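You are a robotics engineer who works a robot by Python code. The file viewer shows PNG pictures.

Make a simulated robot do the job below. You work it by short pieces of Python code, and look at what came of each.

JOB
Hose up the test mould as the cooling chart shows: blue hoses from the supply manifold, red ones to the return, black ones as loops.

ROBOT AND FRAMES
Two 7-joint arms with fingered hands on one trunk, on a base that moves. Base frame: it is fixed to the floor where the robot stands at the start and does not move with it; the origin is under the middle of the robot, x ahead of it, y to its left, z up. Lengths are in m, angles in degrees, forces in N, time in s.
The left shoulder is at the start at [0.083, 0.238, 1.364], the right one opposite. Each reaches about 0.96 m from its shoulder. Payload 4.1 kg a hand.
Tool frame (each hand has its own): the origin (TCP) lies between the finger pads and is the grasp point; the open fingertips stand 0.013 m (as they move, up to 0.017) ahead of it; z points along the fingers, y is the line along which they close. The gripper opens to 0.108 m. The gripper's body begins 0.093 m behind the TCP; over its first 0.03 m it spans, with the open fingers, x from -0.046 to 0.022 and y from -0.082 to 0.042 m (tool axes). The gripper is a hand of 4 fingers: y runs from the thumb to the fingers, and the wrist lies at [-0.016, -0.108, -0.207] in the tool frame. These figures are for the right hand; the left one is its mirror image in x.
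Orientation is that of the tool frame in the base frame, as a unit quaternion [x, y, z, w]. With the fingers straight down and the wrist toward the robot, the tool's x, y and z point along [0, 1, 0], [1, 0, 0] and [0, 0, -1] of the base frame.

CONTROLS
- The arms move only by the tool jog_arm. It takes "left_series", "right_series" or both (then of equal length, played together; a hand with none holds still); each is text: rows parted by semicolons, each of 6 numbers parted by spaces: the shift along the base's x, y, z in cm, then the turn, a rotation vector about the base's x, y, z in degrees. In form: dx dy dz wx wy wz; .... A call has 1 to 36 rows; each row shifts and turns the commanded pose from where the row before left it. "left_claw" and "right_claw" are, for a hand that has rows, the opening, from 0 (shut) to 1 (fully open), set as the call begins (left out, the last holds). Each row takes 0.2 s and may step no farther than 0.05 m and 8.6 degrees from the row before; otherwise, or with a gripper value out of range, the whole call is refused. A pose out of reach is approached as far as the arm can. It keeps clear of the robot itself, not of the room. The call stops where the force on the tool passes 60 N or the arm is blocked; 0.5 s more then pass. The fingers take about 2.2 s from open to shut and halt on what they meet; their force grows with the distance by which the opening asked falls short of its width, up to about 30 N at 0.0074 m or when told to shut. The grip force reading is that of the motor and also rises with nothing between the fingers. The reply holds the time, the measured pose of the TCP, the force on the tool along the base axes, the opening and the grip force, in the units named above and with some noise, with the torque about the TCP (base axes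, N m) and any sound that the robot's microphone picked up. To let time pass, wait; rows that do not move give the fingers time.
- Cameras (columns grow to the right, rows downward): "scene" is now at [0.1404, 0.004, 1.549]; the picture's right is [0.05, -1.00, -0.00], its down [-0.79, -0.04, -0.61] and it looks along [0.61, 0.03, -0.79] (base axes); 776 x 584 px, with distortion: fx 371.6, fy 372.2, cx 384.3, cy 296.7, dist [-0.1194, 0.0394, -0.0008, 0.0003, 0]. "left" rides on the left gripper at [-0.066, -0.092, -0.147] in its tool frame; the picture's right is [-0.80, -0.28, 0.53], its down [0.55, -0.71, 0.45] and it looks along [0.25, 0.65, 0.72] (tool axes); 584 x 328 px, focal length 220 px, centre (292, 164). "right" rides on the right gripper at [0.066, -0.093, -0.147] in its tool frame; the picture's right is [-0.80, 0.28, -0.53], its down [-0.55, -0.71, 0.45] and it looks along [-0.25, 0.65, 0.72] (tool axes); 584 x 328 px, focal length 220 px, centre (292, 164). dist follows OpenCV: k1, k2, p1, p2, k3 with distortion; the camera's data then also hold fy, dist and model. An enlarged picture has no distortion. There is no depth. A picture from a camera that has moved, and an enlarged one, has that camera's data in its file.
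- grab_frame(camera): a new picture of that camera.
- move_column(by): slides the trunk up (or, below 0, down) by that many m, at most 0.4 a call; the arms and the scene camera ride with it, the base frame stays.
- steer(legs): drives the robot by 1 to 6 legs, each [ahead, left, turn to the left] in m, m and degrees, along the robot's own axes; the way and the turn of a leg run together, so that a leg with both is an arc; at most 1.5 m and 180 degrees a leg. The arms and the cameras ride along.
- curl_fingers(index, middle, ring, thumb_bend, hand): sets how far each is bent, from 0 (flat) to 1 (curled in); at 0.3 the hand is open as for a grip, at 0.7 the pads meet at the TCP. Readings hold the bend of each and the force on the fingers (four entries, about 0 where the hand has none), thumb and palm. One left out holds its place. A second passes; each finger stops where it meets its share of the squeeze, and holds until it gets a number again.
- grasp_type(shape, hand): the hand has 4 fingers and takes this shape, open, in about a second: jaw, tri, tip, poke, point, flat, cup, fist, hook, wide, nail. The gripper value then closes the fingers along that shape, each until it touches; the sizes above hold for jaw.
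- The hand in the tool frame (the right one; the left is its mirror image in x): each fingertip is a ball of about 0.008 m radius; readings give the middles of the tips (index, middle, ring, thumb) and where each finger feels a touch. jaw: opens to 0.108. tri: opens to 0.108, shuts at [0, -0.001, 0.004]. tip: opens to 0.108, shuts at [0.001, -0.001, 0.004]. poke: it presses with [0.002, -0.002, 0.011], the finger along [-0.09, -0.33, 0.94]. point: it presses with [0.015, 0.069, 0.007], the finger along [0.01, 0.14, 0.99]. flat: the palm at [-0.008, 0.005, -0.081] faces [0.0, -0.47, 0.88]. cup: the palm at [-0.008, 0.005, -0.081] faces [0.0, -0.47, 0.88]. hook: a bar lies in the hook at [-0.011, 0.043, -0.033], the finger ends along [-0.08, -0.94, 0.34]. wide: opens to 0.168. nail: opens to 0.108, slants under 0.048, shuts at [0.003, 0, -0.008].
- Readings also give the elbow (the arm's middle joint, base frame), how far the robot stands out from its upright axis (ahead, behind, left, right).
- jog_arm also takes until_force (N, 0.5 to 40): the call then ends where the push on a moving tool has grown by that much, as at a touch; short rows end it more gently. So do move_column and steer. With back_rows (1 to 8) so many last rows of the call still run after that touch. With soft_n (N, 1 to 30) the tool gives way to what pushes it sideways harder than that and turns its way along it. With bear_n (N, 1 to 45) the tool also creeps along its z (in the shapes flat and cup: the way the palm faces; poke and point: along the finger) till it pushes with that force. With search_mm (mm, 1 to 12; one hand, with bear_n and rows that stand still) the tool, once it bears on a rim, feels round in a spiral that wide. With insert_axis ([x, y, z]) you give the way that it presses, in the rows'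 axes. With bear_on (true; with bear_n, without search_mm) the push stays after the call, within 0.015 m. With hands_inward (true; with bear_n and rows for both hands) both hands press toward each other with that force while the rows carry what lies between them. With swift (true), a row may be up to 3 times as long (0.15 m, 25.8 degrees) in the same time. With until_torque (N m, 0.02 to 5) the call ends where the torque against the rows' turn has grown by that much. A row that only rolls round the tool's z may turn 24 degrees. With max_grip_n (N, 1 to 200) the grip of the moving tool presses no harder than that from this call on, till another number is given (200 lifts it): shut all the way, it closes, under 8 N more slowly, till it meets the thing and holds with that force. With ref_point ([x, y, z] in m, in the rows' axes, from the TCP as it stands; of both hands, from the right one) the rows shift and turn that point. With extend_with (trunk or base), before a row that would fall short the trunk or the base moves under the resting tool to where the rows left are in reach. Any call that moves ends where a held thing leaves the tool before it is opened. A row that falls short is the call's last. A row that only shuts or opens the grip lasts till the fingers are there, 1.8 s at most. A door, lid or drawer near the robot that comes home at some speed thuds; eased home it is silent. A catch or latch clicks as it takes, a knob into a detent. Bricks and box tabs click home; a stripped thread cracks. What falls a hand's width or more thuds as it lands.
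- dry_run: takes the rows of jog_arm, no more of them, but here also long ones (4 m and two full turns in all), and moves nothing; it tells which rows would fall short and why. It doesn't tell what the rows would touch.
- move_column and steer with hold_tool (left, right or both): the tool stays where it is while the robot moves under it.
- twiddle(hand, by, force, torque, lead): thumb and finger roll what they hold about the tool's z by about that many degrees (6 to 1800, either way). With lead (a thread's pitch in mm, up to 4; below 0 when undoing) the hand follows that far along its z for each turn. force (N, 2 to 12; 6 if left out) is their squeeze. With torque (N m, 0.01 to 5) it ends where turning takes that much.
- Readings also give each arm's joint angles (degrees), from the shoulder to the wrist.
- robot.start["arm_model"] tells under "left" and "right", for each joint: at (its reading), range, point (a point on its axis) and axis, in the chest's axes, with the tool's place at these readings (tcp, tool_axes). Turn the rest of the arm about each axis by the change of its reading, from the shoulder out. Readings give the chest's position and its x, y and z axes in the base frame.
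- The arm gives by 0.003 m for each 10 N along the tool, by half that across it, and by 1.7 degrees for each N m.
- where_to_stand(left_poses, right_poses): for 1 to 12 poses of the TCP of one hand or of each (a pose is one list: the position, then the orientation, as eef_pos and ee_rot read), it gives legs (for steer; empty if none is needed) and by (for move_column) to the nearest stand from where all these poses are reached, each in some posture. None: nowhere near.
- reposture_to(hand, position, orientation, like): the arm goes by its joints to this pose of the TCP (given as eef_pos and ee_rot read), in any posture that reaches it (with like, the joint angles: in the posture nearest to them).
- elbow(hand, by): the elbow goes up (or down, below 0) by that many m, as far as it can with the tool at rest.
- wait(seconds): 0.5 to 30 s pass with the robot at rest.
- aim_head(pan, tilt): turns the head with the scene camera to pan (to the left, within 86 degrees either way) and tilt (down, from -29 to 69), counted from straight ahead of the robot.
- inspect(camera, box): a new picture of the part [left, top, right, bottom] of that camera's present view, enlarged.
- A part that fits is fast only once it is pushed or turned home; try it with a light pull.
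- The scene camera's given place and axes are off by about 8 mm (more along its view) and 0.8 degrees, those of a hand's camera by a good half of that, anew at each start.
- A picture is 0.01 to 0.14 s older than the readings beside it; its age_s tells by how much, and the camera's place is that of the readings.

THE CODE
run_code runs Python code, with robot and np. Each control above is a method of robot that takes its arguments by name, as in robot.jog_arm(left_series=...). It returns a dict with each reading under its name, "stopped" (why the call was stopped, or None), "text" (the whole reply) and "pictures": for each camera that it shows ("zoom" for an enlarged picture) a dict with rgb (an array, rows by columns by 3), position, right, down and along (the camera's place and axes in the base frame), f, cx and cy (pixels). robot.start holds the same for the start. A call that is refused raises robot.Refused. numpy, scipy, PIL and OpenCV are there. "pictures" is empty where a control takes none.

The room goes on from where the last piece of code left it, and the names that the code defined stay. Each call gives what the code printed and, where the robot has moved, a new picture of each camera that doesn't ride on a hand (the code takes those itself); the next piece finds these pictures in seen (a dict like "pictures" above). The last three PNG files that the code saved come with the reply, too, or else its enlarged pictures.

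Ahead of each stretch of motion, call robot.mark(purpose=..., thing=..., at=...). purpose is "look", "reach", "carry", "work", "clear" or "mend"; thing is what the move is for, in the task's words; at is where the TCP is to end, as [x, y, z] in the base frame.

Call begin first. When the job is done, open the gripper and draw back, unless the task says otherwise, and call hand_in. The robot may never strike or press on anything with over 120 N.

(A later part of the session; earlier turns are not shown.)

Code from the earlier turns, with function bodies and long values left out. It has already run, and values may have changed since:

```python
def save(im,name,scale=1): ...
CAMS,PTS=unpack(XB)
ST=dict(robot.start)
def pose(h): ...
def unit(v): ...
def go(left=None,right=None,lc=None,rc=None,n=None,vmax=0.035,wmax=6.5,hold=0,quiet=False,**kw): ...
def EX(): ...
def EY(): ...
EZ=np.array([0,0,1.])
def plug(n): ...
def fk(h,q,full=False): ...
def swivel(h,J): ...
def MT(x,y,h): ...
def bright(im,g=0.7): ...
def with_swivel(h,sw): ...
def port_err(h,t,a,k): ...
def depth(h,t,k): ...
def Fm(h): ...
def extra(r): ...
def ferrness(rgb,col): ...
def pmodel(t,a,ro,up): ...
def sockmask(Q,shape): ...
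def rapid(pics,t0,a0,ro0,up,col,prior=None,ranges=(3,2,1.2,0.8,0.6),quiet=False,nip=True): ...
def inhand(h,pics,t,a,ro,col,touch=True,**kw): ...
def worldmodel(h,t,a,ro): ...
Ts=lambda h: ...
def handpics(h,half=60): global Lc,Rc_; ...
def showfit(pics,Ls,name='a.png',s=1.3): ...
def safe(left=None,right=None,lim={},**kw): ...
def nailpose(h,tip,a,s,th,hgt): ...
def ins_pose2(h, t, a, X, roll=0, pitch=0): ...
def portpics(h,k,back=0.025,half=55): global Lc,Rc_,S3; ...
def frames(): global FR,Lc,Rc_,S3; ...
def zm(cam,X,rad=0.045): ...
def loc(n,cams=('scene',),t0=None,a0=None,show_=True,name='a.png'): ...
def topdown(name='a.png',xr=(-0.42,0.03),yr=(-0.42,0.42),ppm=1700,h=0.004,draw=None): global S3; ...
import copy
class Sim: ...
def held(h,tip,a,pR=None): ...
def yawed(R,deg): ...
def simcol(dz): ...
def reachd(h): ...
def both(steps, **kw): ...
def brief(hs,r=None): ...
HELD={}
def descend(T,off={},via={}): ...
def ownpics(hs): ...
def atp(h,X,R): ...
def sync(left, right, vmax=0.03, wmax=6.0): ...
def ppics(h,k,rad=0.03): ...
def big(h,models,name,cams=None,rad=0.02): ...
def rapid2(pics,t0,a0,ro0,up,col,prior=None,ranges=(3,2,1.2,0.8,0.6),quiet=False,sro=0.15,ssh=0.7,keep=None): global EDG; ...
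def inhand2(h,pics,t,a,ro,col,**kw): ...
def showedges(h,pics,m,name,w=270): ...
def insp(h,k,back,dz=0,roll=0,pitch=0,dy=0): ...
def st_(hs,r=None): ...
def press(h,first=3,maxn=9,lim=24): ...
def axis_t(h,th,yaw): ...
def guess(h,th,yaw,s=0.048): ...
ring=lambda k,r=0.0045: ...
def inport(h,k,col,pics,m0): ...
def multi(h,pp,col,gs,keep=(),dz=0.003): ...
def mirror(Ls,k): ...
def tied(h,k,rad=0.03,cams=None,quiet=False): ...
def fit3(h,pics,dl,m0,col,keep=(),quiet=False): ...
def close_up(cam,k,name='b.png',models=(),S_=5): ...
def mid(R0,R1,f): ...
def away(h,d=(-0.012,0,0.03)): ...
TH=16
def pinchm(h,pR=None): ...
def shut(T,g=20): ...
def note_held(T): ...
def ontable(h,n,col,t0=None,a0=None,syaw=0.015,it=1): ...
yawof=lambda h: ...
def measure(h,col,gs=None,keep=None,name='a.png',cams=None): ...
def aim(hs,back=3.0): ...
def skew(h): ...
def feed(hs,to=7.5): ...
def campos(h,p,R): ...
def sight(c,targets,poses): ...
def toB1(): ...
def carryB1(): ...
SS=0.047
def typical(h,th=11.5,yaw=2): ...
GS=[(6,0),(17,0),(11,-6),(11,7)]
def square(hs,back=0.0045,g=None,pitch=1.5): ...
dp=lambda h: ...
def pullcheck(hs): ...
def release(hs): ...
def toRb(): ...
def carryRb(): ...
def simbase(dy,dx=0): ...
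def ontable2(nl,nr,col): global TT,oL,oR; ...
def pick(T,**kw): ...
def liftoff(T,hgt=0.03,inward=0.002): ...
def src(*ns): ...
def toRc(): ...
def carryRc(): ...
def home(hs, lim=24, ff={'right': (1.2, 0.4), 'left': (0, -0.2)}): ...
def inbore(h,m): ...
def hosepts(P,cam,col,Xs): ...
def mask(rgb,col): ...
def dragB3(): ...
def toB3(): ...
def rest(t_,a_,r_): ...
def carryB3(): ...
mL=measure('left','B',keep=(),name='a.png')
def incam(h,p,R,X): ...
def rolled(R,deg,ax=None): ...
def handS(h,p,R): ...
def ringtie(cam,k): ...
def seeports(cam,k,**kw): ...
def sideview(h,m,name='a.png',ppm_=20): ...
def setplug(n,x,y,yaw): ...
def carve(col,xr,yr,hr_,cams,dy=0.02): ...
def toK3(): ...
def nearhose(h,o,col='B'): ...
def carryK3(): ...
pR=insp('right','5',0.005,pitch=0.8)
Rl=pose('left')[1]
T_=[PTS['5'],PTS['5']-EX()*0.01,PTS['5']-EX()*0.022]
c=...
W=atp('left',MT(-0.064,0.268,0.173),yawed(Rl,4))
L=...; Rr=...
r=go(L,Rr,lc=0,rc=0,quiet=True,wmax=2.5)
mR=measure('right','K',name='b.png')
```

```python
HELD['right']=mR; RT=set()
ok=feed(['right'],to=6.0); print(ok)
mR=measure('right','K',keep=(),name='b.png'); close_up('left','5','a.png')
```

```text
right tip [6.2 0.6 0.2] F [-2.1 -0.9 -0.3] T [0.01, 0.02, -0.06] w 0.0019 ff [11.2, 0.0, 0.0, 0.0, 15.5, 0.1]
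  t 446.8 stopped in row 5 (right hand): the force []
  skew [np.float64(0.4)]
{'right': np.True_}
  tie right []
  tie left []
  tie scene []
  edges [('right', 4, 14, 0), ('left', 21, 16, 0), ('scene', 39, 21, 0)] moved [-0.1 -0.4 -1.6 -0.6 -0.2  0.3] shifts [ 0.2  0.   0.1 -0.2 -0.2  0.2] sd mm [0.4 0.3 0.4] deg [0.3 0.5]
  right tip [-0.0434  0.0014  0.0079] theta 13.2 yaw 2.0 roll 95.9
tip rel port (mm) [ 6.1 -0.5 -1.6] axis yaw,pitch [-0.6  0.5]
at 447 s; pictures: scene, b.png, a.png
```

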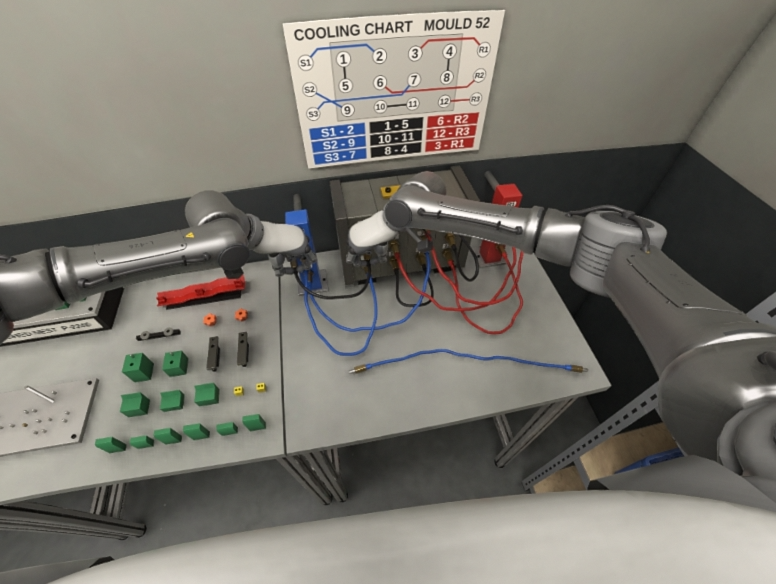

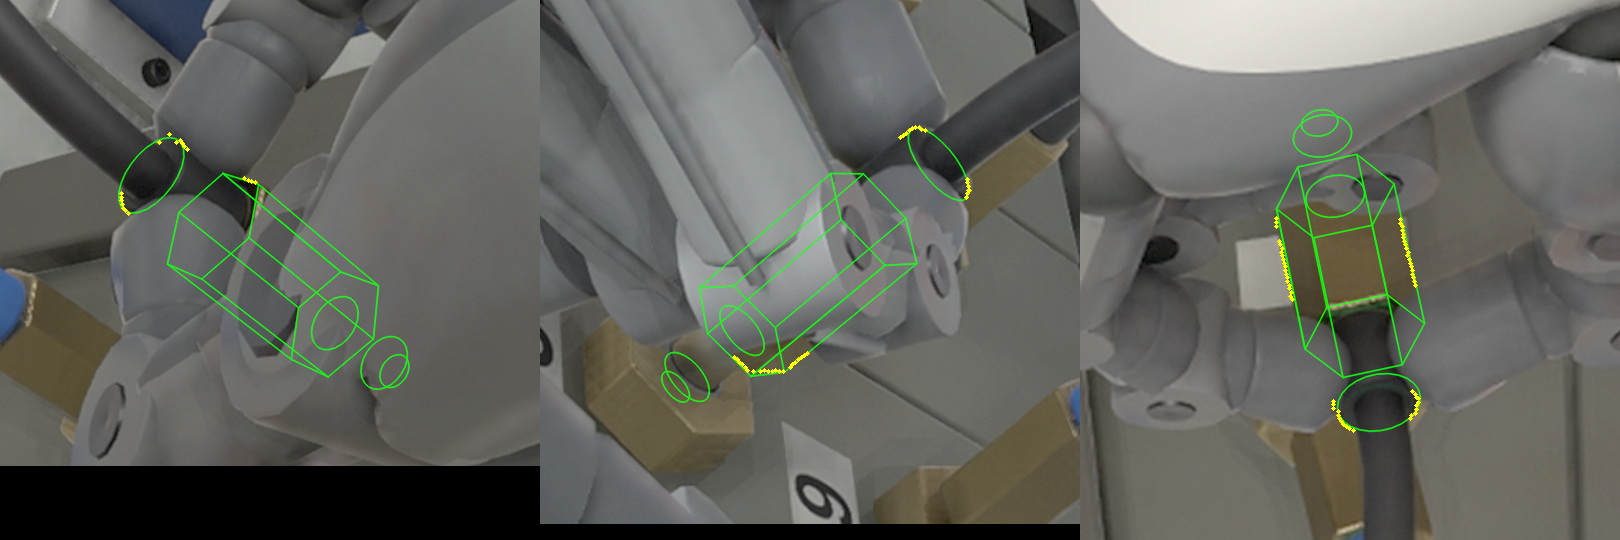

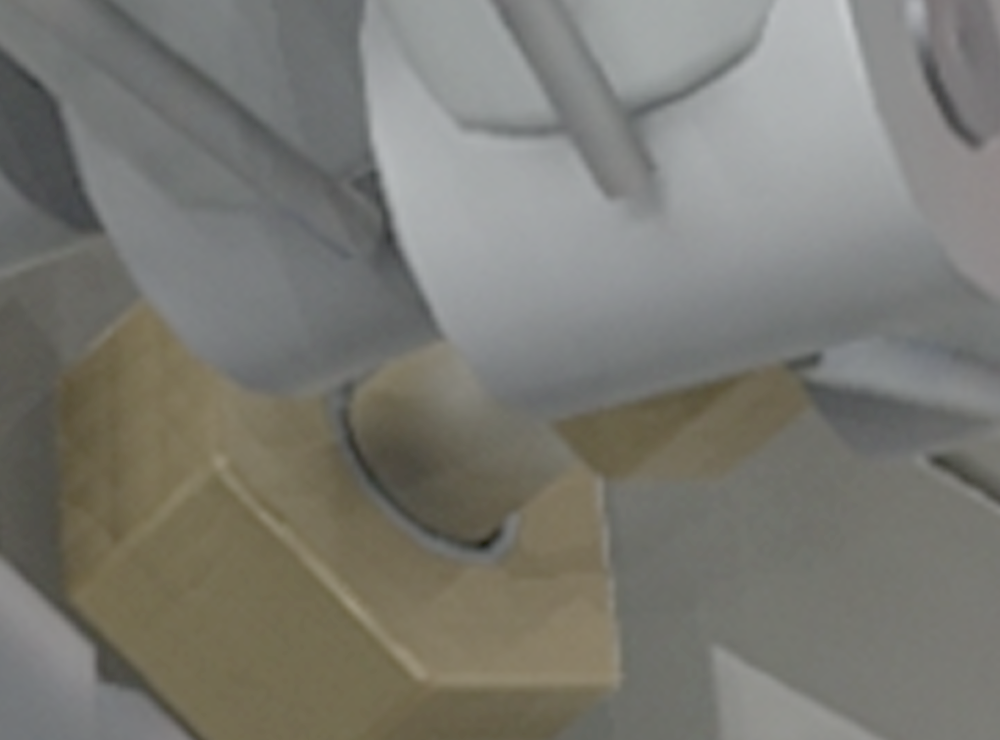

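```python
inbore('right',mR)
def pullcheck(hs):
    hs=[hs] if isinstance(hs,str) else list(hs); d0={h:dp(h) for h in hs}
    r=both({h:[(-min(-Fm(h)[0]/2.2+2.2,13)/3,0,0)]*3 for h in hs},**{h+'_claw':0 for h in hs}); st_(hs,r); got={h:Fm(h)[0]>=4 for h in hs}
    for i in range(4):
        todo=[h for h in hs if not got[h] and dp(h)>9]
        if not todo: break
        r=both({h:[(-1.8,0,0)] for h in todo},**{h+'_claw':0 for h in todo}); st_(hs,r)
        for h in todo: got[h]=Fm(h)[0]>=4
    return {h:bool(got[h] and dp(h)>d0[h]-3.5) for h in hs}
n=home(['right'],ff={'right':(0.3,0.2)}); print('snaps',n)
if n>=1:
    ok=pullcheck(['right']); print(ok)
    if ok['right']: release(['right'])
close_up('left','5','a.png'); brief(['left']); print(skew('left'))
pL=insp('left','1',0.005); Rr_=pose('right')[1]; T_=[PTS['1'],PTS['1']-EX()*0.01,PTS['1']-EX()*0.025]
for (x,y,hh,yw) in [(-0.07,-0.08,0.235,0),(-0.07,-0.12,0.235,0),(-0.07,-0.12,0.235,-6),(-0.07,-0.16,0.235,-4),(-0.08,-0.16,0.235,-8),(-0.09,-0.16,0.235,-10),(-0.07,-0.05,0.23,-6)]:
    p,R=atp('right',MT(x,y,hh),yawed(Rr_,yw)); c=campos('right',p,R); print((x,y,hh,yw),sight(c,T_,{'left':pL}),sight(c,T_,{'right':(p,R)}),incam('right',p,R,PTS['1']))
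```

```text
right tail off [ 6.1  0.4 -0.4]
  right tip [9.6 1.4 0.7] F [-7.9 -3.  -1. ] T [0.01, 0.01, -0.13] w 0.0014 ff [24.7, 0.0, 0.0, 0.1, 36.3, 0.0]
  t 448.8  []
  right tip [ 9.5  0.4 -0.5] F [-11.4  -2.6   0.1] T [0.02, -0.02, -0.11] w 0.0014 ff [25.2, 0.1, 0.0, 0.0, 36.4, 0.1]
  t 449.5  []
  right tip [10.8 -0.8 -0.5] F [-15.4  -1.9  -1. ] T [0.0, -0.03, -0.13] w 0.0016 ff [26.0, 0.1, 0.0, 0.0, 37.8, 0.0]
  t 450.2  []
  right tip [16.3 -0.3 -1.4] F [-12.8  -2.8  -1.1] T [0.04, -0.02, -0.15] w 0.0017 ff [25.8, 0.0, 0.0, 0.0, 38.2, 0.0]
  t 450.9  ['heard: snap']
snaps 1
  right tip [16.1 -0.2 -0.7] F [ 6.  -1.3 -0.5] T [0.01, 0.06, -0.06] w 0.0011 ff [25.1, 0.0, 0.0, 0.1, 30.5, 0.0]
  t 452.0  []
{'right': True}
  right tip [14.5  0.9  1. ] F [-0.5 -0.3  0. ] T [0.02, 0.02, 0.0] w 0.0228 ff [0.0, 0.0, 0.0, 0.0, 0.1, 0.0]
  t 453.1  []
  left pinch [-65.9 266.9 173.8] h i/t 172.3 175.3 F [-0.1 -0.3  0.2] w 0.0044 ff [10.2, 0.0, 0.1, 0.0, 10.0, 0.1]
1.5
(-0.07, -0.08, 0.235, 0) [8, 2, -1] [-3, -1, 5] [333. 134.]
(-0.07, -0.12, 0.235, 0) [12, 6, 3] [1, 4, 10] [336. 119.]
(-0.07, -0.12, 0.235, -6) [10, 4, 1] [10, 13, 18] [328. 106.]
(-0.07, -0.16, 0.235, -4) [14, 9, 4] [9, 12, 17] [333.  96.]
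(-0.08, -0.16, 0.235, -8) [12, 7, 2] [12, 16, 20] [331.  91.]
(-0.09, -0.16, 0.235, -10) [10, 6, 1] [12, 16, 20] [331.  91.]
(-0.07, -0.05, 0.23, -6) [2, -3, -6] [0, 3, 9] [327. 135.]
at 453 s; pictures: scene, a.png
```

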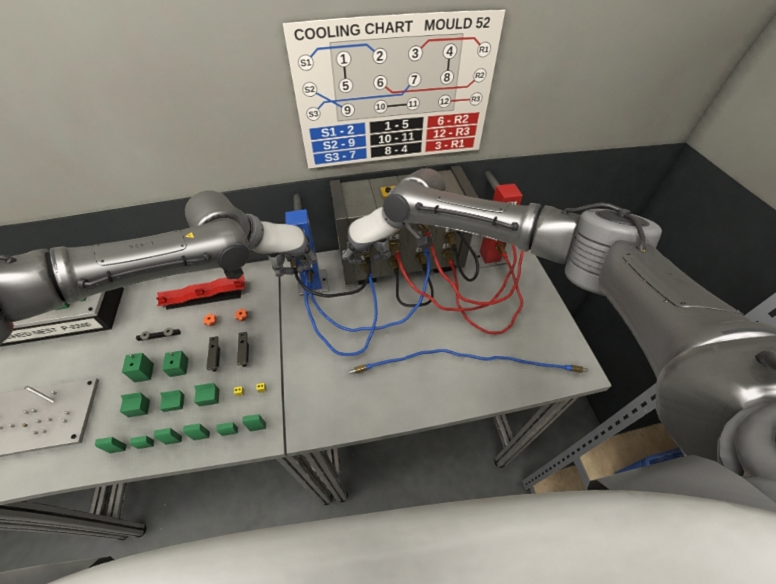

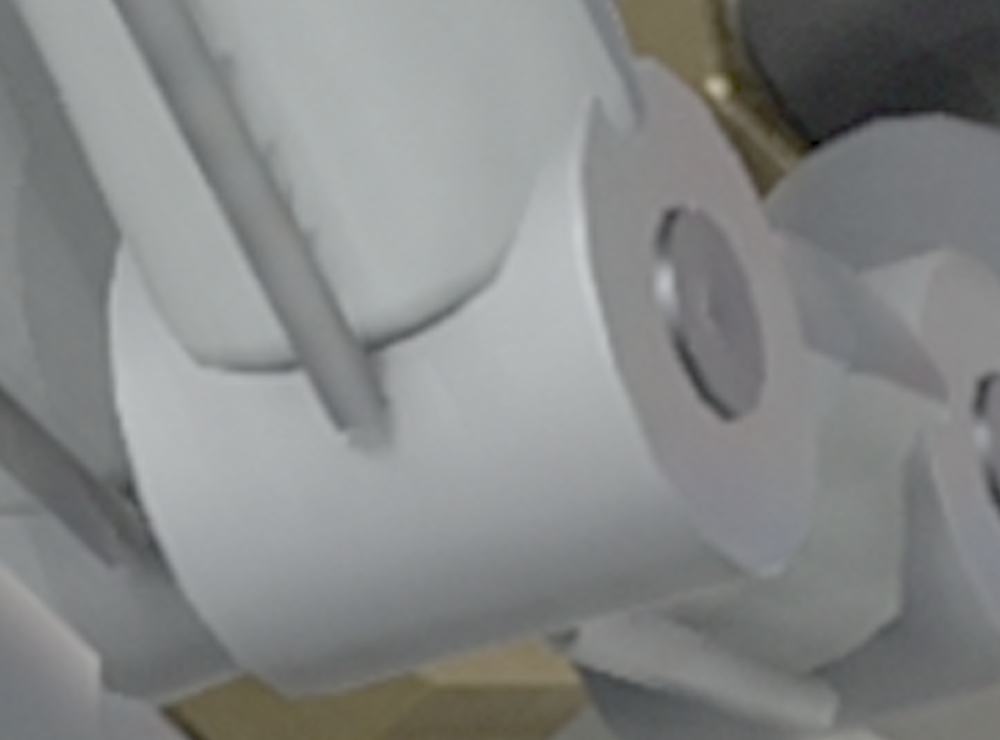

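```python
Rl=pose('left')[1]; Rr_=pose('right')[1]; F_=insp('left','1',0.03,0.012,dy=0.02)
L=[atp('left',MT(-0.069,0.266,0.177),Rl),atp('left',MT(-0.08,0.258,0.19),Rl),atp('left',MT(-0.088,0.20,0.205),mid(Rl,F_[1],0.5)),F_,(*insp('left','1',0.014,0.002),0.018),(*insp('left','1',0.010),0.005)]
V=atp('right',MT(-0.07,-0.135,0.237),yawed(Rr_,-5))
Rr=[away('right',(-0.014,0.002,0.03)),atp('right',MT(-0.062,0.09,0.22),Rr_),atp('right',MT(-0.07,0.0,0.245),yawed(Rr_,-2)),atp('right',MT(-0.07,-0.095,0.242),yawed(Rr_,-4)),(V[0]+EY()*0.005,V[1]),V]
L,Rr=sync(L,Rr); safe(L,Rr,lim={'mould':-5})
robot.mark(purpose='carry',thing='black hose plug to port 1',at=list(map(float,L[-1][0])))
r=go(L,Rr,lc=0,rc=0.2,quiet=True); st_(['left'],r); brief(['right']); print(skew('left'),ST['left_elbow'],ST['right_elbow'],ST['left_joint angles'])
RT={('right','1')}
mL=measure('left','K',gs=GS,name='b.png'); sideview('left',mL)
```

```text
16 rows; near: {'l mould': (26, 15, 8), 'l manif': (25, 0, 8), 'r mould': (3, 0, 9), 'r shelf': (18, 15, 22)} ik err {'left': np.float64(0.1), 'right': np.float64(0.0)} joint margin {'left': (42, np.int64(4)), 'right': (47, np.int64(4))} TCP gap max 0.245
   left end q [ 70.  29. -80.  84.  75. -39. -17.] elbow [0.446 0.565 1.333]
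   right end q [ 54.  62. -55.  90. 102. -54. -61.] elbow [ 0.326 -0.275  1.353]
Traceback (most recent call last):
  File "code218", line 5, in <module>
    L,Rr=sync(L,Rr); safe(L,Rr,lim={'mould':-5})
                     ~~~~^^^^^^^^^^^^^^^^^^^^^^^
  File "code75", line 12, in safe
    if bad or (e and max(e)>3): raise RuntimeError('not clear: %s %s'%(bad,e))
                                ^^^^^^^^^^^^^^^^^^^^^^^^^^^^^^^^^^^^^^^^^^^^^^
RuntimeError: not clear: ['r shelf'] [0.1, 0.0]
at 453 s; pictures: none, as the robot has not moved
```

```python
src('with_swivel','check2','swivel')
frames(); setplug('B2R',-0.339,-0.322,-112); loc('B2R',show_=False); setplug('B2L',-0.239,0.162,95); loc('B2L',show_=False); topdown('a.png')
print(ST['right_elbow'],ST['left_elbow'],ST['right_joint angles'])
```

```text
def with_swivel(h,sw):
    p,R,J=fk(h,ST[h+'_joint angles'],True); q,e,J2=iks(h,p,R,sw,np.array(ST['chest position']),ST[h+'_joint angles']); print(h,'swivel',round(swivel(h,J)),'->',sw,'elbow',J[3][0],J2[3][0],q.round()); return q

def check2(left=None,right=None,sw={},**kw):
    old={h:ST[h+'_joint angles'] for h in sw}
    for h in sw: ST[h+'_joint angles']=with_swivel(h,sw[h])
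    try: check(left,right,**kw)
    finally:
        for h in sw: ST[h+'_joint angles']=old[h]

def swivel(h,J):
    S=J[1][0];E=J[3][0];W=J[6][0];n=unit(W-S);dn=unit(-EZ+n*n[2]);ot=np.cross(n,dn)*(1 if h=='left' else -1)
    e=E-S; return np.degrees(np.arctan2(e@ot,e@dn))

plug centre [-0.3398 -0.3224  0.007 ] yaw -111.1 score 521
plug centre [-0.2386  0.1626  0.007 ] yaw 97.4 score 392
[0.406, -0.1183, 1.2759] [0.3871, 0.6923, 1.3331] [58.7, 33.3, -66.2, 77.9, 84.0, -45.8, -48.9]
at 453 s; pictures: a.png
```

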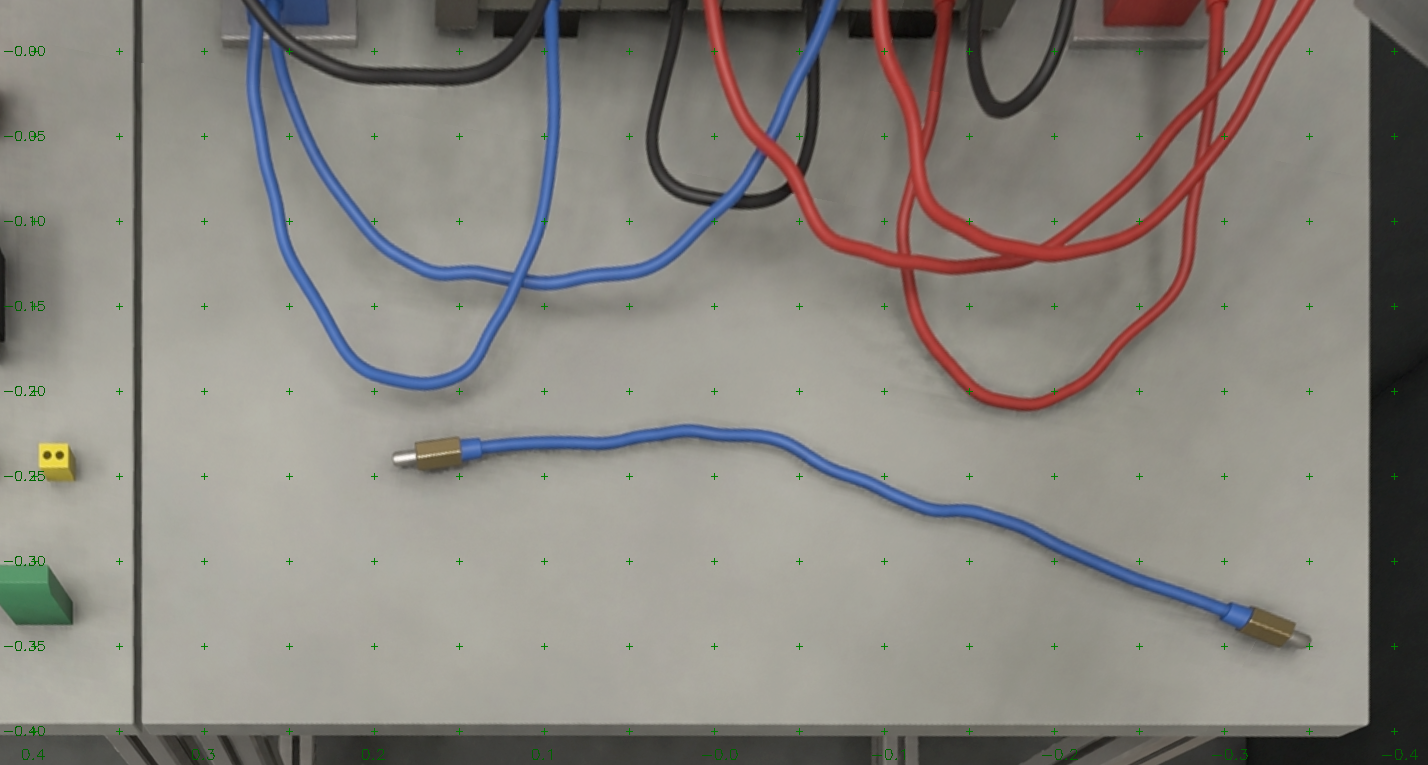

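```python
for h in ('left','right'): print(h,round(swivel(h,fk(h,ST[h+'_joint angles'],True)[2])))
hr=nailpose('right',*plug('B2R'),SS,TH,0.026)
aL=unit(EY()+EX()*0.1); tL=MT(-0.235,0.055,0.007)+aL*SS; hl=nailpose('left',tL,aL,SS,TH,0.026)
def swap1(yv=-0.105):
    Rl=pose('left')[1]; Rr_=pose('right')[1]; F_=insp('left','1',0.03,0.012,dy=0.02)
    L=[atp('left',MT(-0.069,0.266,0.177),Rl),atp('left',MT(-0.08,0.258,0.19),Rl),atp('left',MT(-0.088,0.20,0.205),mid(Rl,F_[1],0.5)),F_,(*insp('left','1',0.014,0.002),0.018),(*insp('left','1',0.010),0.005)]
    V=atp('right',MT(-0.07,yv,0.234),yawed(Rr_,-6))
    Rr=[away('right',(-0.014,0.002,0.03)),atp('right',MT(-0.062,0.09,0.22),Rr_),atp('right',MT(-0.07,0.005,0.24),yawed(Rr_,-2)),atp('right',MT(-0.07,yv+0.03,0.238),yawed(Rr_,-5)),(V[0]+EY()*0.005,V[1]),V]
    return sync(L,Rr)
def toB2():
    a,b=pose('left')[1],pose('right')[1]
    L=[away('left',(-0.014,0,0.03)),atp('left',MT(-0.12,0.125,0.255),mid(a,hl[1],0.12)),atp('left',MT(-0.215,0.14,0.235),mid(a,hl[1],0.45)),atp('left',MT(-0.275,0.15,0.16),mid(a,hl[1],0.85)),atp('left',MT(-0.285,0.14,0.115),hl[1])]
    Rr=[atp('right',MT(-0.10,-0.11,0.24),mid(b,hr[1],0.12)),atp('right',MT(-0.19,-0.14,0.235),mid(b,hr[1],0.45)),atp('right',MT(-0.28,-0.22,0.15),mid(b,hr[1],0.85)),(hr[0]+EZ*0.03,hr[1]),(*hr,0.015)]
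    return sync(L,Rr,vmax=0.035)
def dragB2():
    R=pose('right')[1]; b=pinchm('right')
    return [atp('right',MT(b[0],b[1]-0.012,0.08),R),atp('right',MT(-0.335,-0.345,0.14),yawed(R,3)),atp('right',MT(-0.335,-0.372,0.15),yawed(R,6))]
H0=copy.deepcopy(HELD)
for sw in (None,45):
    print('=== swivel',sw)
    with Sim() as s:
        if sw: ST['right_joint angles']=with_swivel('right',sw)
        s.go(*swap1()); s.go([insp('left','1',-0.014)],None); s.go(*toB2()); s.go(None,[nailpose('right',*plug('B2R'),SS,TH,0.006)]); s.go(None,dragB2()); s.go([(hl[0]+EZ*0.03,hl[1]),hl],None)
HELD.update(H0)
```

```text
left 95
right 84
=== swivel None
15 rows; near: {'l mould': (26, 14, 8), 'l manif': (25, 0, 8), 'r mould': (3, 0, 9), 'r shelf': (25, 14, 22)} ik err {'left': np.float64(0.2), 'right': np.float64(0.2)} joint margin {'left': (42, np.int64(4)), 'right': (47, np.int64(4))} TCP gap max 0.215
   left end q [ 70.  29. -80.  84.  75. -39. -17.] elbow [0.446 0.565 1.333]
   right end q [ 54.  60. -57.  93.  98. -52. -55.] elbow [ 0.333 -0.268  1.349]
2 rows; near: {'l mould': (2, 1, 8), 'r mould': (49, 0, 9), 'r shelf': (25, 0, 22)} ik err {'left': np.float64(0.0), 'right': np.float64(0.0)} joint margin {'left': (50, np.int64(2)), 'right': (51, np.int64(4))} TCP gap max 0.218
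   left end q [ 72.  27. -79.  78.  81. -39. -24.] elbow [0.45  0.549 1.335]
27 rows; near: {'l mould': (4, 0, 8), 'r table': (7, 26, 11), 'r shelf': (-43, 10, 22)} ik err {'left': np.float64(0.2), 'right': np.float64(0.2)} joint margin {'left': (4, np.int64(6)), 'right': (12, np.int64(4))} TCP gap max 0.476
   left end q [  43.   14.  -87.  110.    3. -111.   88.] elbow [0.339 0.52  1.145]
   right end q [ -3.  62. -46. 110.  -8. -65.  81.] elbow [ 0.068 -0.318  1.218]
2 rows; near: {'r table': (-9, 1, 11)} ik err {'left': np.float64(0.0), 'right': np.float64(0.0)} joint margin {'left': (4, np.int64(6)), 'right': (36, np.int64(4))} TCP gap max 0.467
   right end q [ -3.  60. -47. 107.  -9. -63.  82.] elbow [ 0.068 -0.31   1.206]
7 rows; near: {'r table': (2, 0, 11), 'r shelf': (-55, 4, 22)} ik err {'left': np.float64(0.0), 'right': np.float64(0.0)} joint margin {'left': (4, np.int64(6)), 'right': (20, np.int64(4))} TCP gap max 0.523
   right end q [-11.  84. -35. 122.   5. -55.  79.] elbow [ 0.055 -0.371  1.361]
6 rows; near: {'l table': (7, 5, 11), 'r shelf': (-55, 0, 22)} ik err {'left': np.float64(0.0), 'right': np.float64(0.0)} joint margin {'left': (6, np.int64(6)), 'right': (22, np.int64(4))} TCP gap max 0.505
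   left end q [ 45.   1. -90.  78.   5. -93.  90.] elbow [0.334 0.428 1.145]
=== swivel 45
right swivel 84 -> 45 elbow [ 0.4109 -0.1181  1.2782] [ 0.3668 -0.0587  1.1809] [ 44.  19. -33.  76.  62. -69. -58.]
15 rows; near: {'l mould': (26, 14, 8), 'l manif': (25, 0, 8), 'r mould': (3, 0, 9)} ik err {'left': np.float64(0.2), 'right': np.float64(0.2)} joint margin {'left': (42, np.int64(4)), 'right': (33, np.int64(6))} TCP gap max 0.215
   left end q [ 70.  29. -80.  84.  75. -39. -17.] elbow [0.446 0.565 1.333]
   right end q [ 37.  39. -18.  92.  74. -82. -57.] elbow [ 0.318 -0.199  1.209]
2 rows; near: {'l mould': (2, 1, 8), 'r mould': (49, 0, 9)} ik err {'left': np.float64(0.0), 'right': np.float64(0.0)} joint margin {'left': (50, np.int64(2)), 'right': (33, np.int64(6))} TCP gap max 0.218
   left end q [ 72.  27. -79.  78.  81. -39. -24.] elbow [0.45  0.549 1.335]
27 rows; near: {'l mould': (4, 0, 8), 'r table': (7, 26, 11)} ik err {'left': np.float64(0.2), 'right': np.float64(0.2)} joint margin {'left': (4, np.int64(6)), 'right': (14, np.int64(4))} TCP gap max 0.476
   left end q [  43.   14.  -87.  110.    3. -111.   88.] elbow [0.339 0.52  1.145]
   right end q [-14.  21.  -5. 108. -13. -63.  29.] elbow [-0.005 -0.126  1.067]
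2 rows; near: {'r table': (-9, 1, 11)} ik err {'left': np.float64(0.0), 'right': np.float64(0.0)} joint margin {'left': (4, np.int64(6)), 'right': (37, np.int64(4))} TCP gap max 0.467
   right end q [-14.  20.  -5. 105. -14. -60.  30.] elbow [-0.005 -0.121  1.065]
7 rows; near: {'r table': (2, 0, 11)} ik err {'left': np.float64(0.0), 'right': np.float64(0.0)} joint margin {'left': (4, np.int64(6)), 'right': (21, np.int64(4))} TCP gap max 0.523
   right end q [-15.  35.   6. 122.   9. -74.  19.] elbow [-0.001 -0.213  1.113]
6 rows; near: {'l table': (7, 5, 11)} ik err {'left': np.float64(0.0), 'right': np.float64(0.0)} joint margin {'left': (6, np.int64(6)), 'right': (22, np.int64(4))} TCP gap max 0.505
   left end q [ 45.   1. -90.  78.   5. -93.  90.] elbow [0.334 0.428 1.145]
at 453 s; pictures: none, as the robot has not moved
```

```python
L,Rr=swap1(); safe(L,Rr,lim={'mould':-5})
robot.mark(purpose='carry',thing='black hose plug to port 1',at=list(map(float,L[-1][0])))
r=go(L,Rr,lc=0,rc=0.2,quiet=True); st_(['left'],r); brief(['right']); print(skew('left'),ST['left_elbow'],ST['right_elbow'],ST['left_joint angles'])
RT={('right','1')}
mL=measure('left','K',gs=GS,name='b.png'); sideview('left',mL)
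```

```text
15 rows; near: {'l mould': (26, 14, 8), 'l manif': (25, 0, 8), 'r mould': (3, 0, 9), 'r shelf': (25, 14, 22)} ik err {'left': np.float64(0.2), 'right': np.float64(0.2)} joint margin {'left': (42, np.int64(4)), 'right': (47, np.int64(4))} TCP gap max 0.215
   left end q [ 70.  29. -80.  84.  75. -39. -17.] elbow [0.446 0.565 1.333]
   right end q [ 54.  60. -57.  93.  98. -52. -55.] elbow [ 0.333 -0.268  1.349]
  left tip [-9.   1.3 -0.2] F [ 0.5  0.1 -0.3] T [-0.01, 0.02, 0.0] w 0.004 ff [6.9, 0.0, 0.0, 0.0, 6.3, 0.1]
  t 457.2  []
  right pinch [ -70.9 -105.6  234.3] h i/t 233.5 235.0 F [ 0.8  0.5 -0.1] w 0.0225 ff [0.0, 0.0, 0.0, 0.1, 0.1, 0.0]
1.9 [0.4416, 0.5672, 1.3292] [0.3318, -0.2696, 1.3468] [70.5, 29.6, -80.0, 85.1, 73.7, -38.8, -16.1]
  tie left []
  tie right [('1', [-0.3, 0.0, -0.2], 66)]
  tie scene [('2', [0.2, -0.0, 0.2], 67), ('S1', [0.0, 0.1, 0.0], 73)]
  edges [('left', 6, 18, 0), ('right', 46, 12, 31), ('scene', 47, 21, 0)] moved [-0. -0. -0.  0. -0.  0.] shifts [-0.1  0.3 -0.3 -0.2  0.4 -0.2] sd mm [0.4 0.3 0.4] deg [0.2 0.3]
  left tip [0.0421 0.0025 0.0081] theta 15.4 yaw 4.1 roll 89.2
tip rel port (mm) [-9.7  2.  -3.3] axis yaw,pitch [-0.  -3.2]
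at 457 s; pictures: scene, b.png, a.png
```

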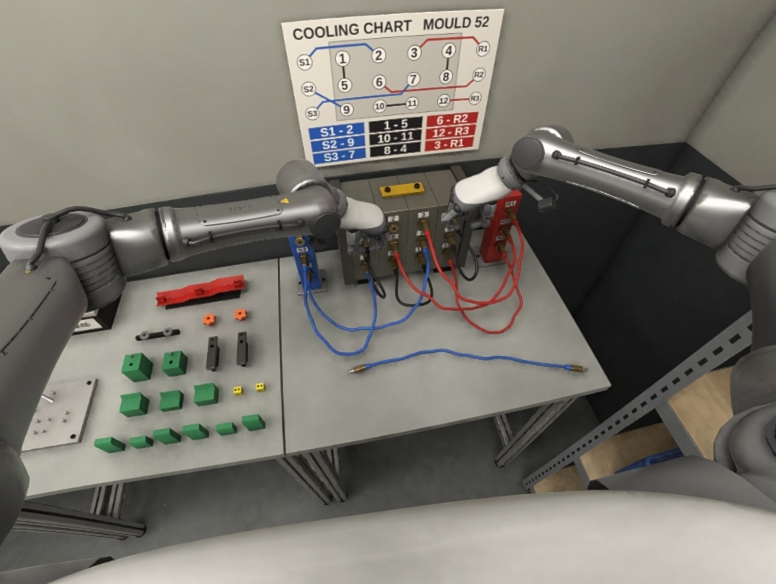

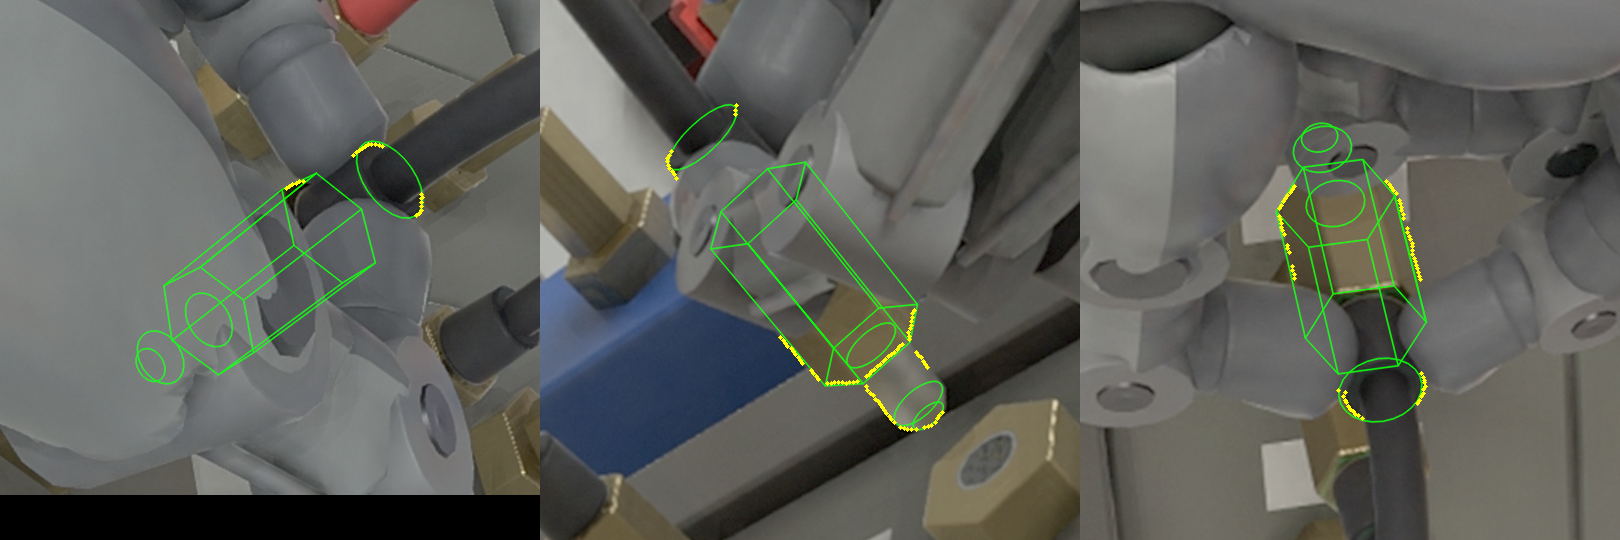

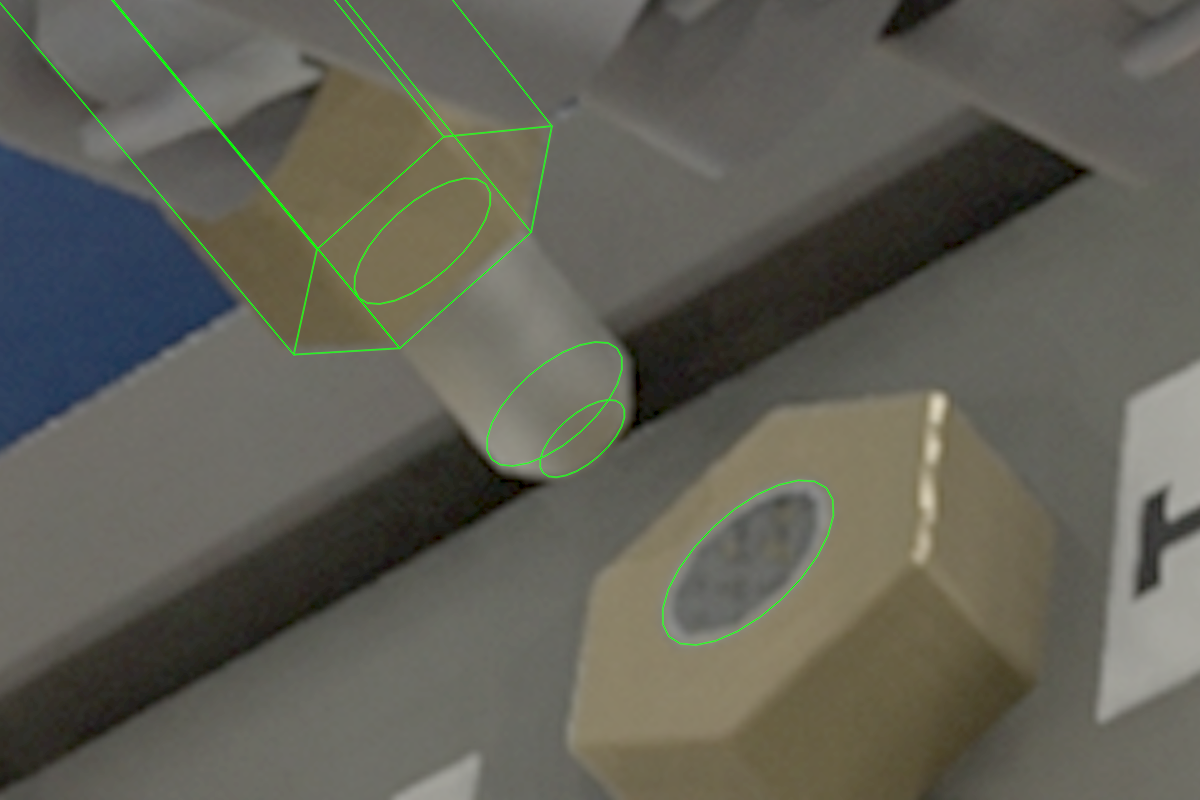

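```python
HELD['left']=mL
robot.mark(purpose='work',thing='black hose plug into port 1',at=list(map(float,pose('left')[0]+EX()*0.025)))
square(['left'],back=0.005,pitch=0.5)
mL=measure('left','K',name='b.png'); sideview('left',mL)
```

```text
left tip [-6.4 -0.9 -0.8] F [0.3 0.8 0.1] T [-0.01, 0.0, -0.02] w 0.004 ff [6.7, 0.0, 0.1, 0.1, 6.4, 0.1]
  t 458.3  []
  skew [1.9]
  tie left []
  tie right [('1', [-0.3, 0.1, -0.2], 61)]
  tie scene [('2', [0.2, -0.1, 0.2], 65)]
  edges [('left', 5, 20, 0), ('right', 47, 7, 39), ('scene', 35, 21, 0)] moved [ 1.4  0.4 -0.3  0.2  0.   0.2] shifts [-0.1  0.5 -0.4 -0.3  0.6 -0.3] sd mm [0.4 0.3 0.4] deg [0.3 0.3]
  left tip [0.0434 0.0025 0.0087] theta 15.4 yaw 4.4 roll 90.2
tip rel port (mm) [-5.1 -0.9 -1.1] axis yaw,pitch [-0.3  0.4]
at 458 s; pictures: scene, b.png, a.png
```

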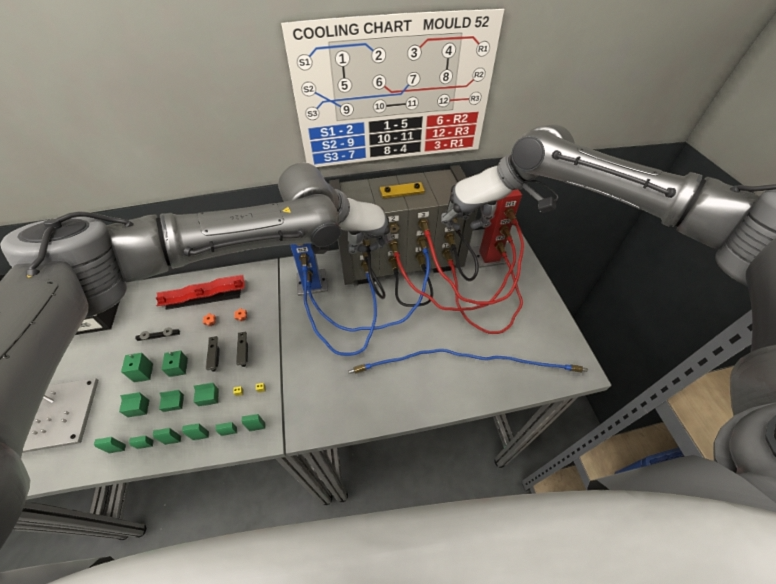

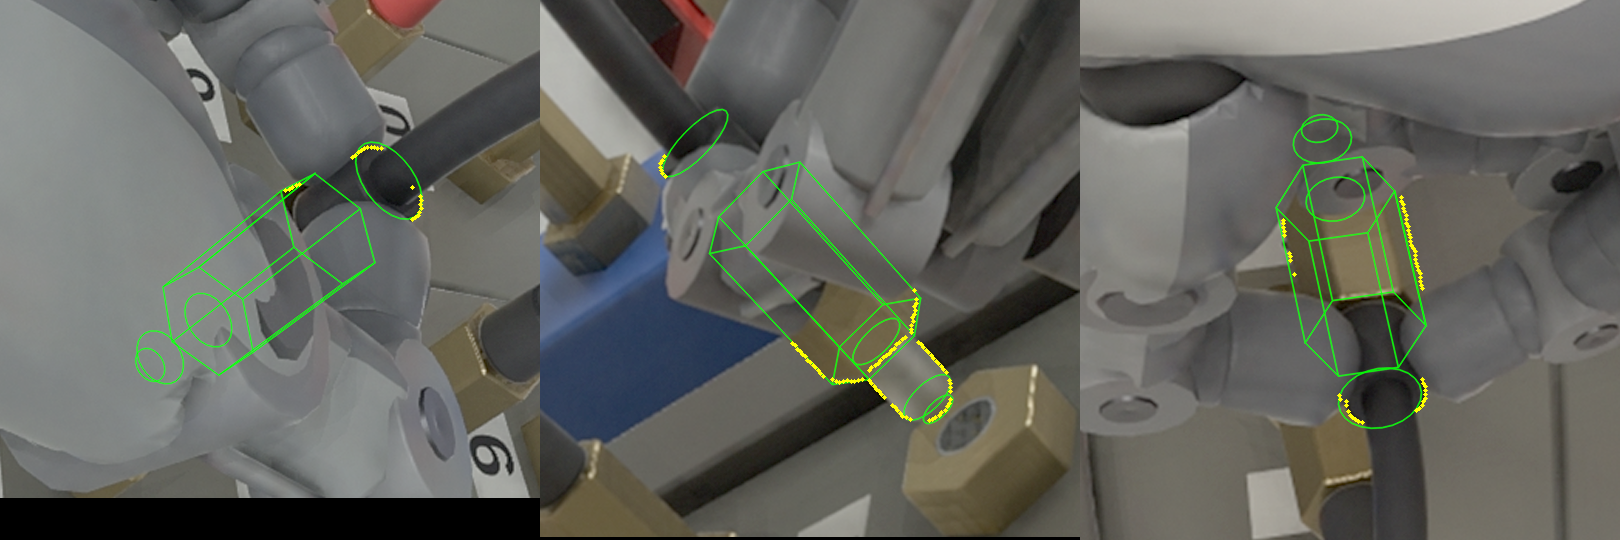

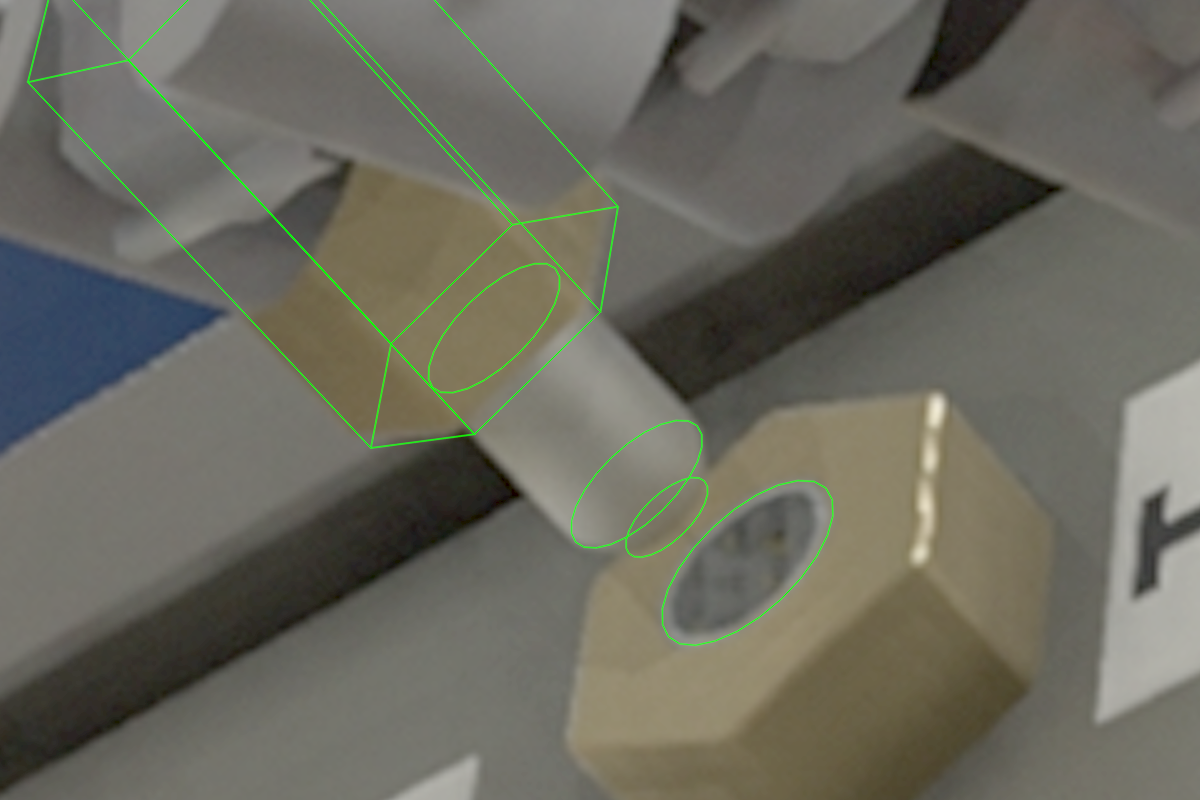

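```python
HELD['left']=mL; RT=set()
ok=feed(['left'],to=6.0); print(ok)
mL=measure('left','K',keep=(),name='b.png'); close_up('right','1','a.png')
```

```text
left tip [ 5.6 -0.3  0.7] F [-2.5  1.2 -0.5] T [0.0, -0.01, 0.05] w 0.0044 ff [5.9, 0.1, 0.0, 0.0, 10.1, 0.1]
  t 459.8  []
  skew [np.float64(1.9)]
{'left': np.True_}
  tie left []
  tie right []
  tie scene [('2', [0.2, -0.1, 0.2], 62), ('S1', [0.0, 0.1, 0.0], 73)]
  edges [('left', 7, 21, 0), ('right', 34, 14, 0), ('scene', 50, 18, 0)] moved [-1.4 -0.1  1.2  0.1  1.3 -0.1] shifts [-0.7  0.  -0.6 -0.1 -0.1  0.1] sd mm [0.4 0.3 0.4] deg [0.3 0.5]
  left tip [0.0418 0.0025 0.0086] theta 17.6 yaw 4.5 roll 89.6
tip rel port (mm) [ 4.1 -0.4  0.3] axis yaw,pitch [-0.5 -1.8]
at 460 s; pictures: scene, b.png, a.png
```

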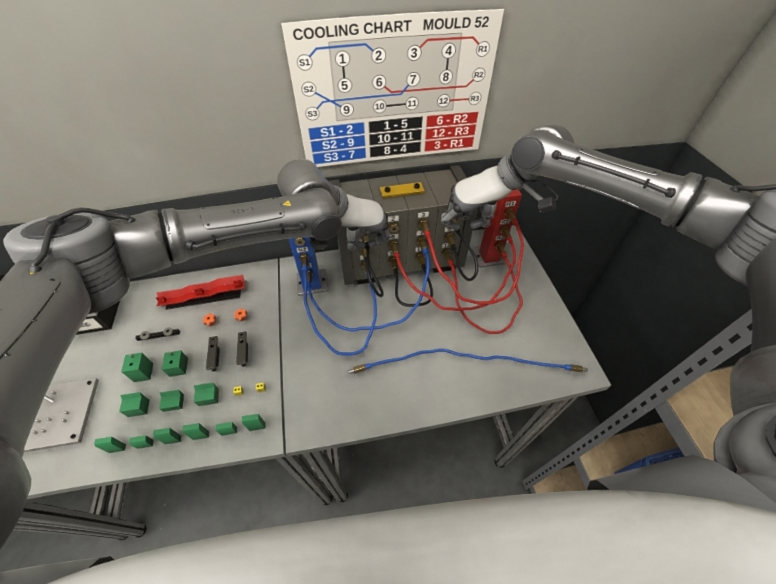

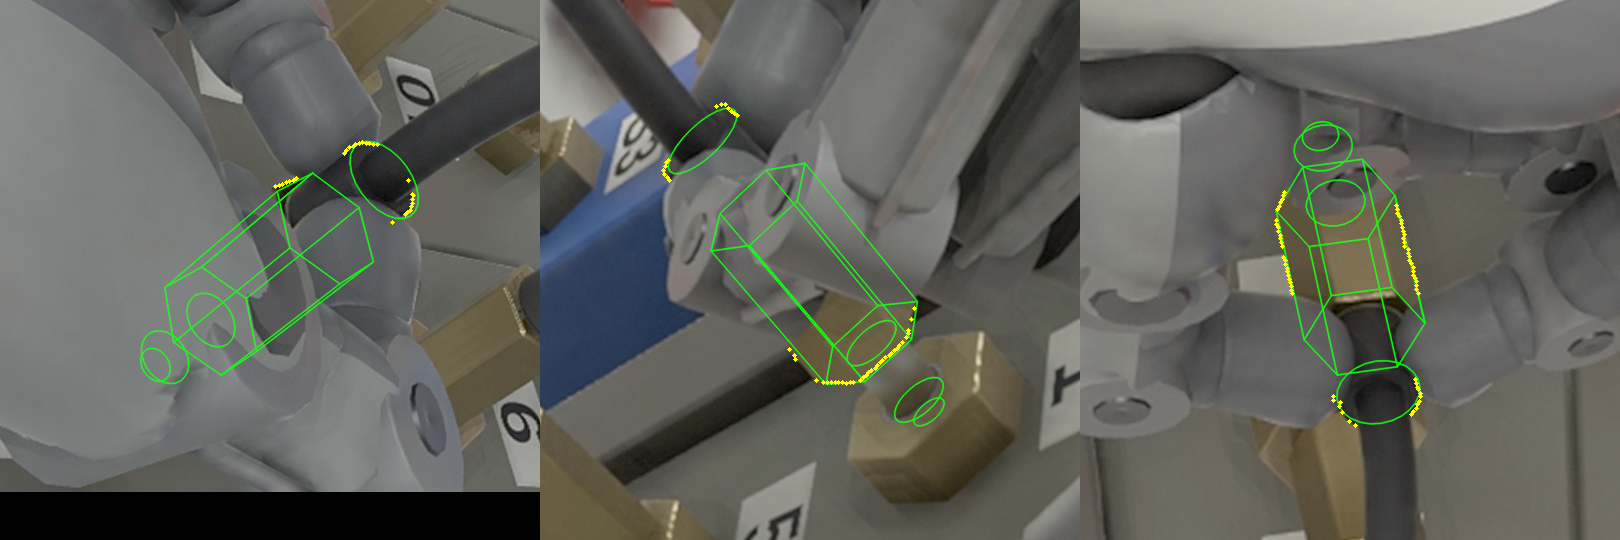

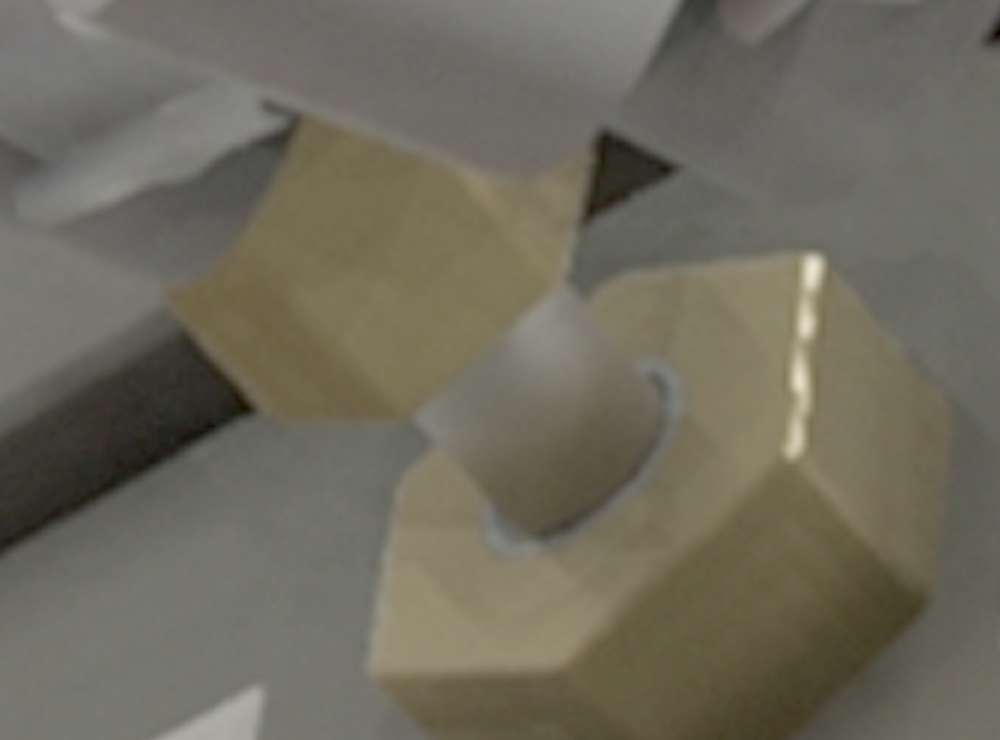

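```python
inbore('left',mL)
n=home(['left'],ff={'left':(0,0)}); print('snaps',n)
if n>=1:
    ok=pullcheck(['left']); print(ok)
    if ok['left']: release(['left'])
close_up('right','1','a.png'); frames(); save(bright(FR['right']['rgb'],0.7),'b.png',2)
```

```text
left tail off [4.1 0.4 1.4]
  left tip [9.2 0.6 1.2] F [-12.5   2.7  -0.3] T [-0.01, -0.01, 0.13] w 0.0034 ff [25.6, 0.1, 0.1, 0.1, 34.9, 0.0]
  t 461.8  []
  left tip [13.4  0.8 -1.3] F [-12.    3.    0.3] T [-0.03, -0.04, 0.12] w 0.0034 ff [24.1, 0.0, 0.0, 0.1, 37.1, 0.1]
  t 462.5  []
  left tip [15.7  1.   1.7] F [-13.5   2.3  -0.1] T [-0.04, -0.02, 0.1] w 0.0034 ff [25.2, 0.0, 0.0, 0.0, 37.9, 0.0]
  t 463.2  ['heard: snap']
snaps 1
  left tip [15.4  1.4  2.3] F [ 6.   0.8 -0.7] T [0.04, 0.0, 0.03] w 0.002 ff [24.4, 0.0, 0.0, 0.1, 25.9, 0.0]
  t 464.3  []
{'left': True}
  left tip [13.   0.2  0.6] F [ 0.4  0.7 -0.6] T [-0.01, -0.01, -0.01] w 0.0211 ff [0.1, 0.0, 0.0, 0.1, 0.0, 0.0]
  t 465.4  []
at 465 s; pictures: scene, a.png, b.png
```

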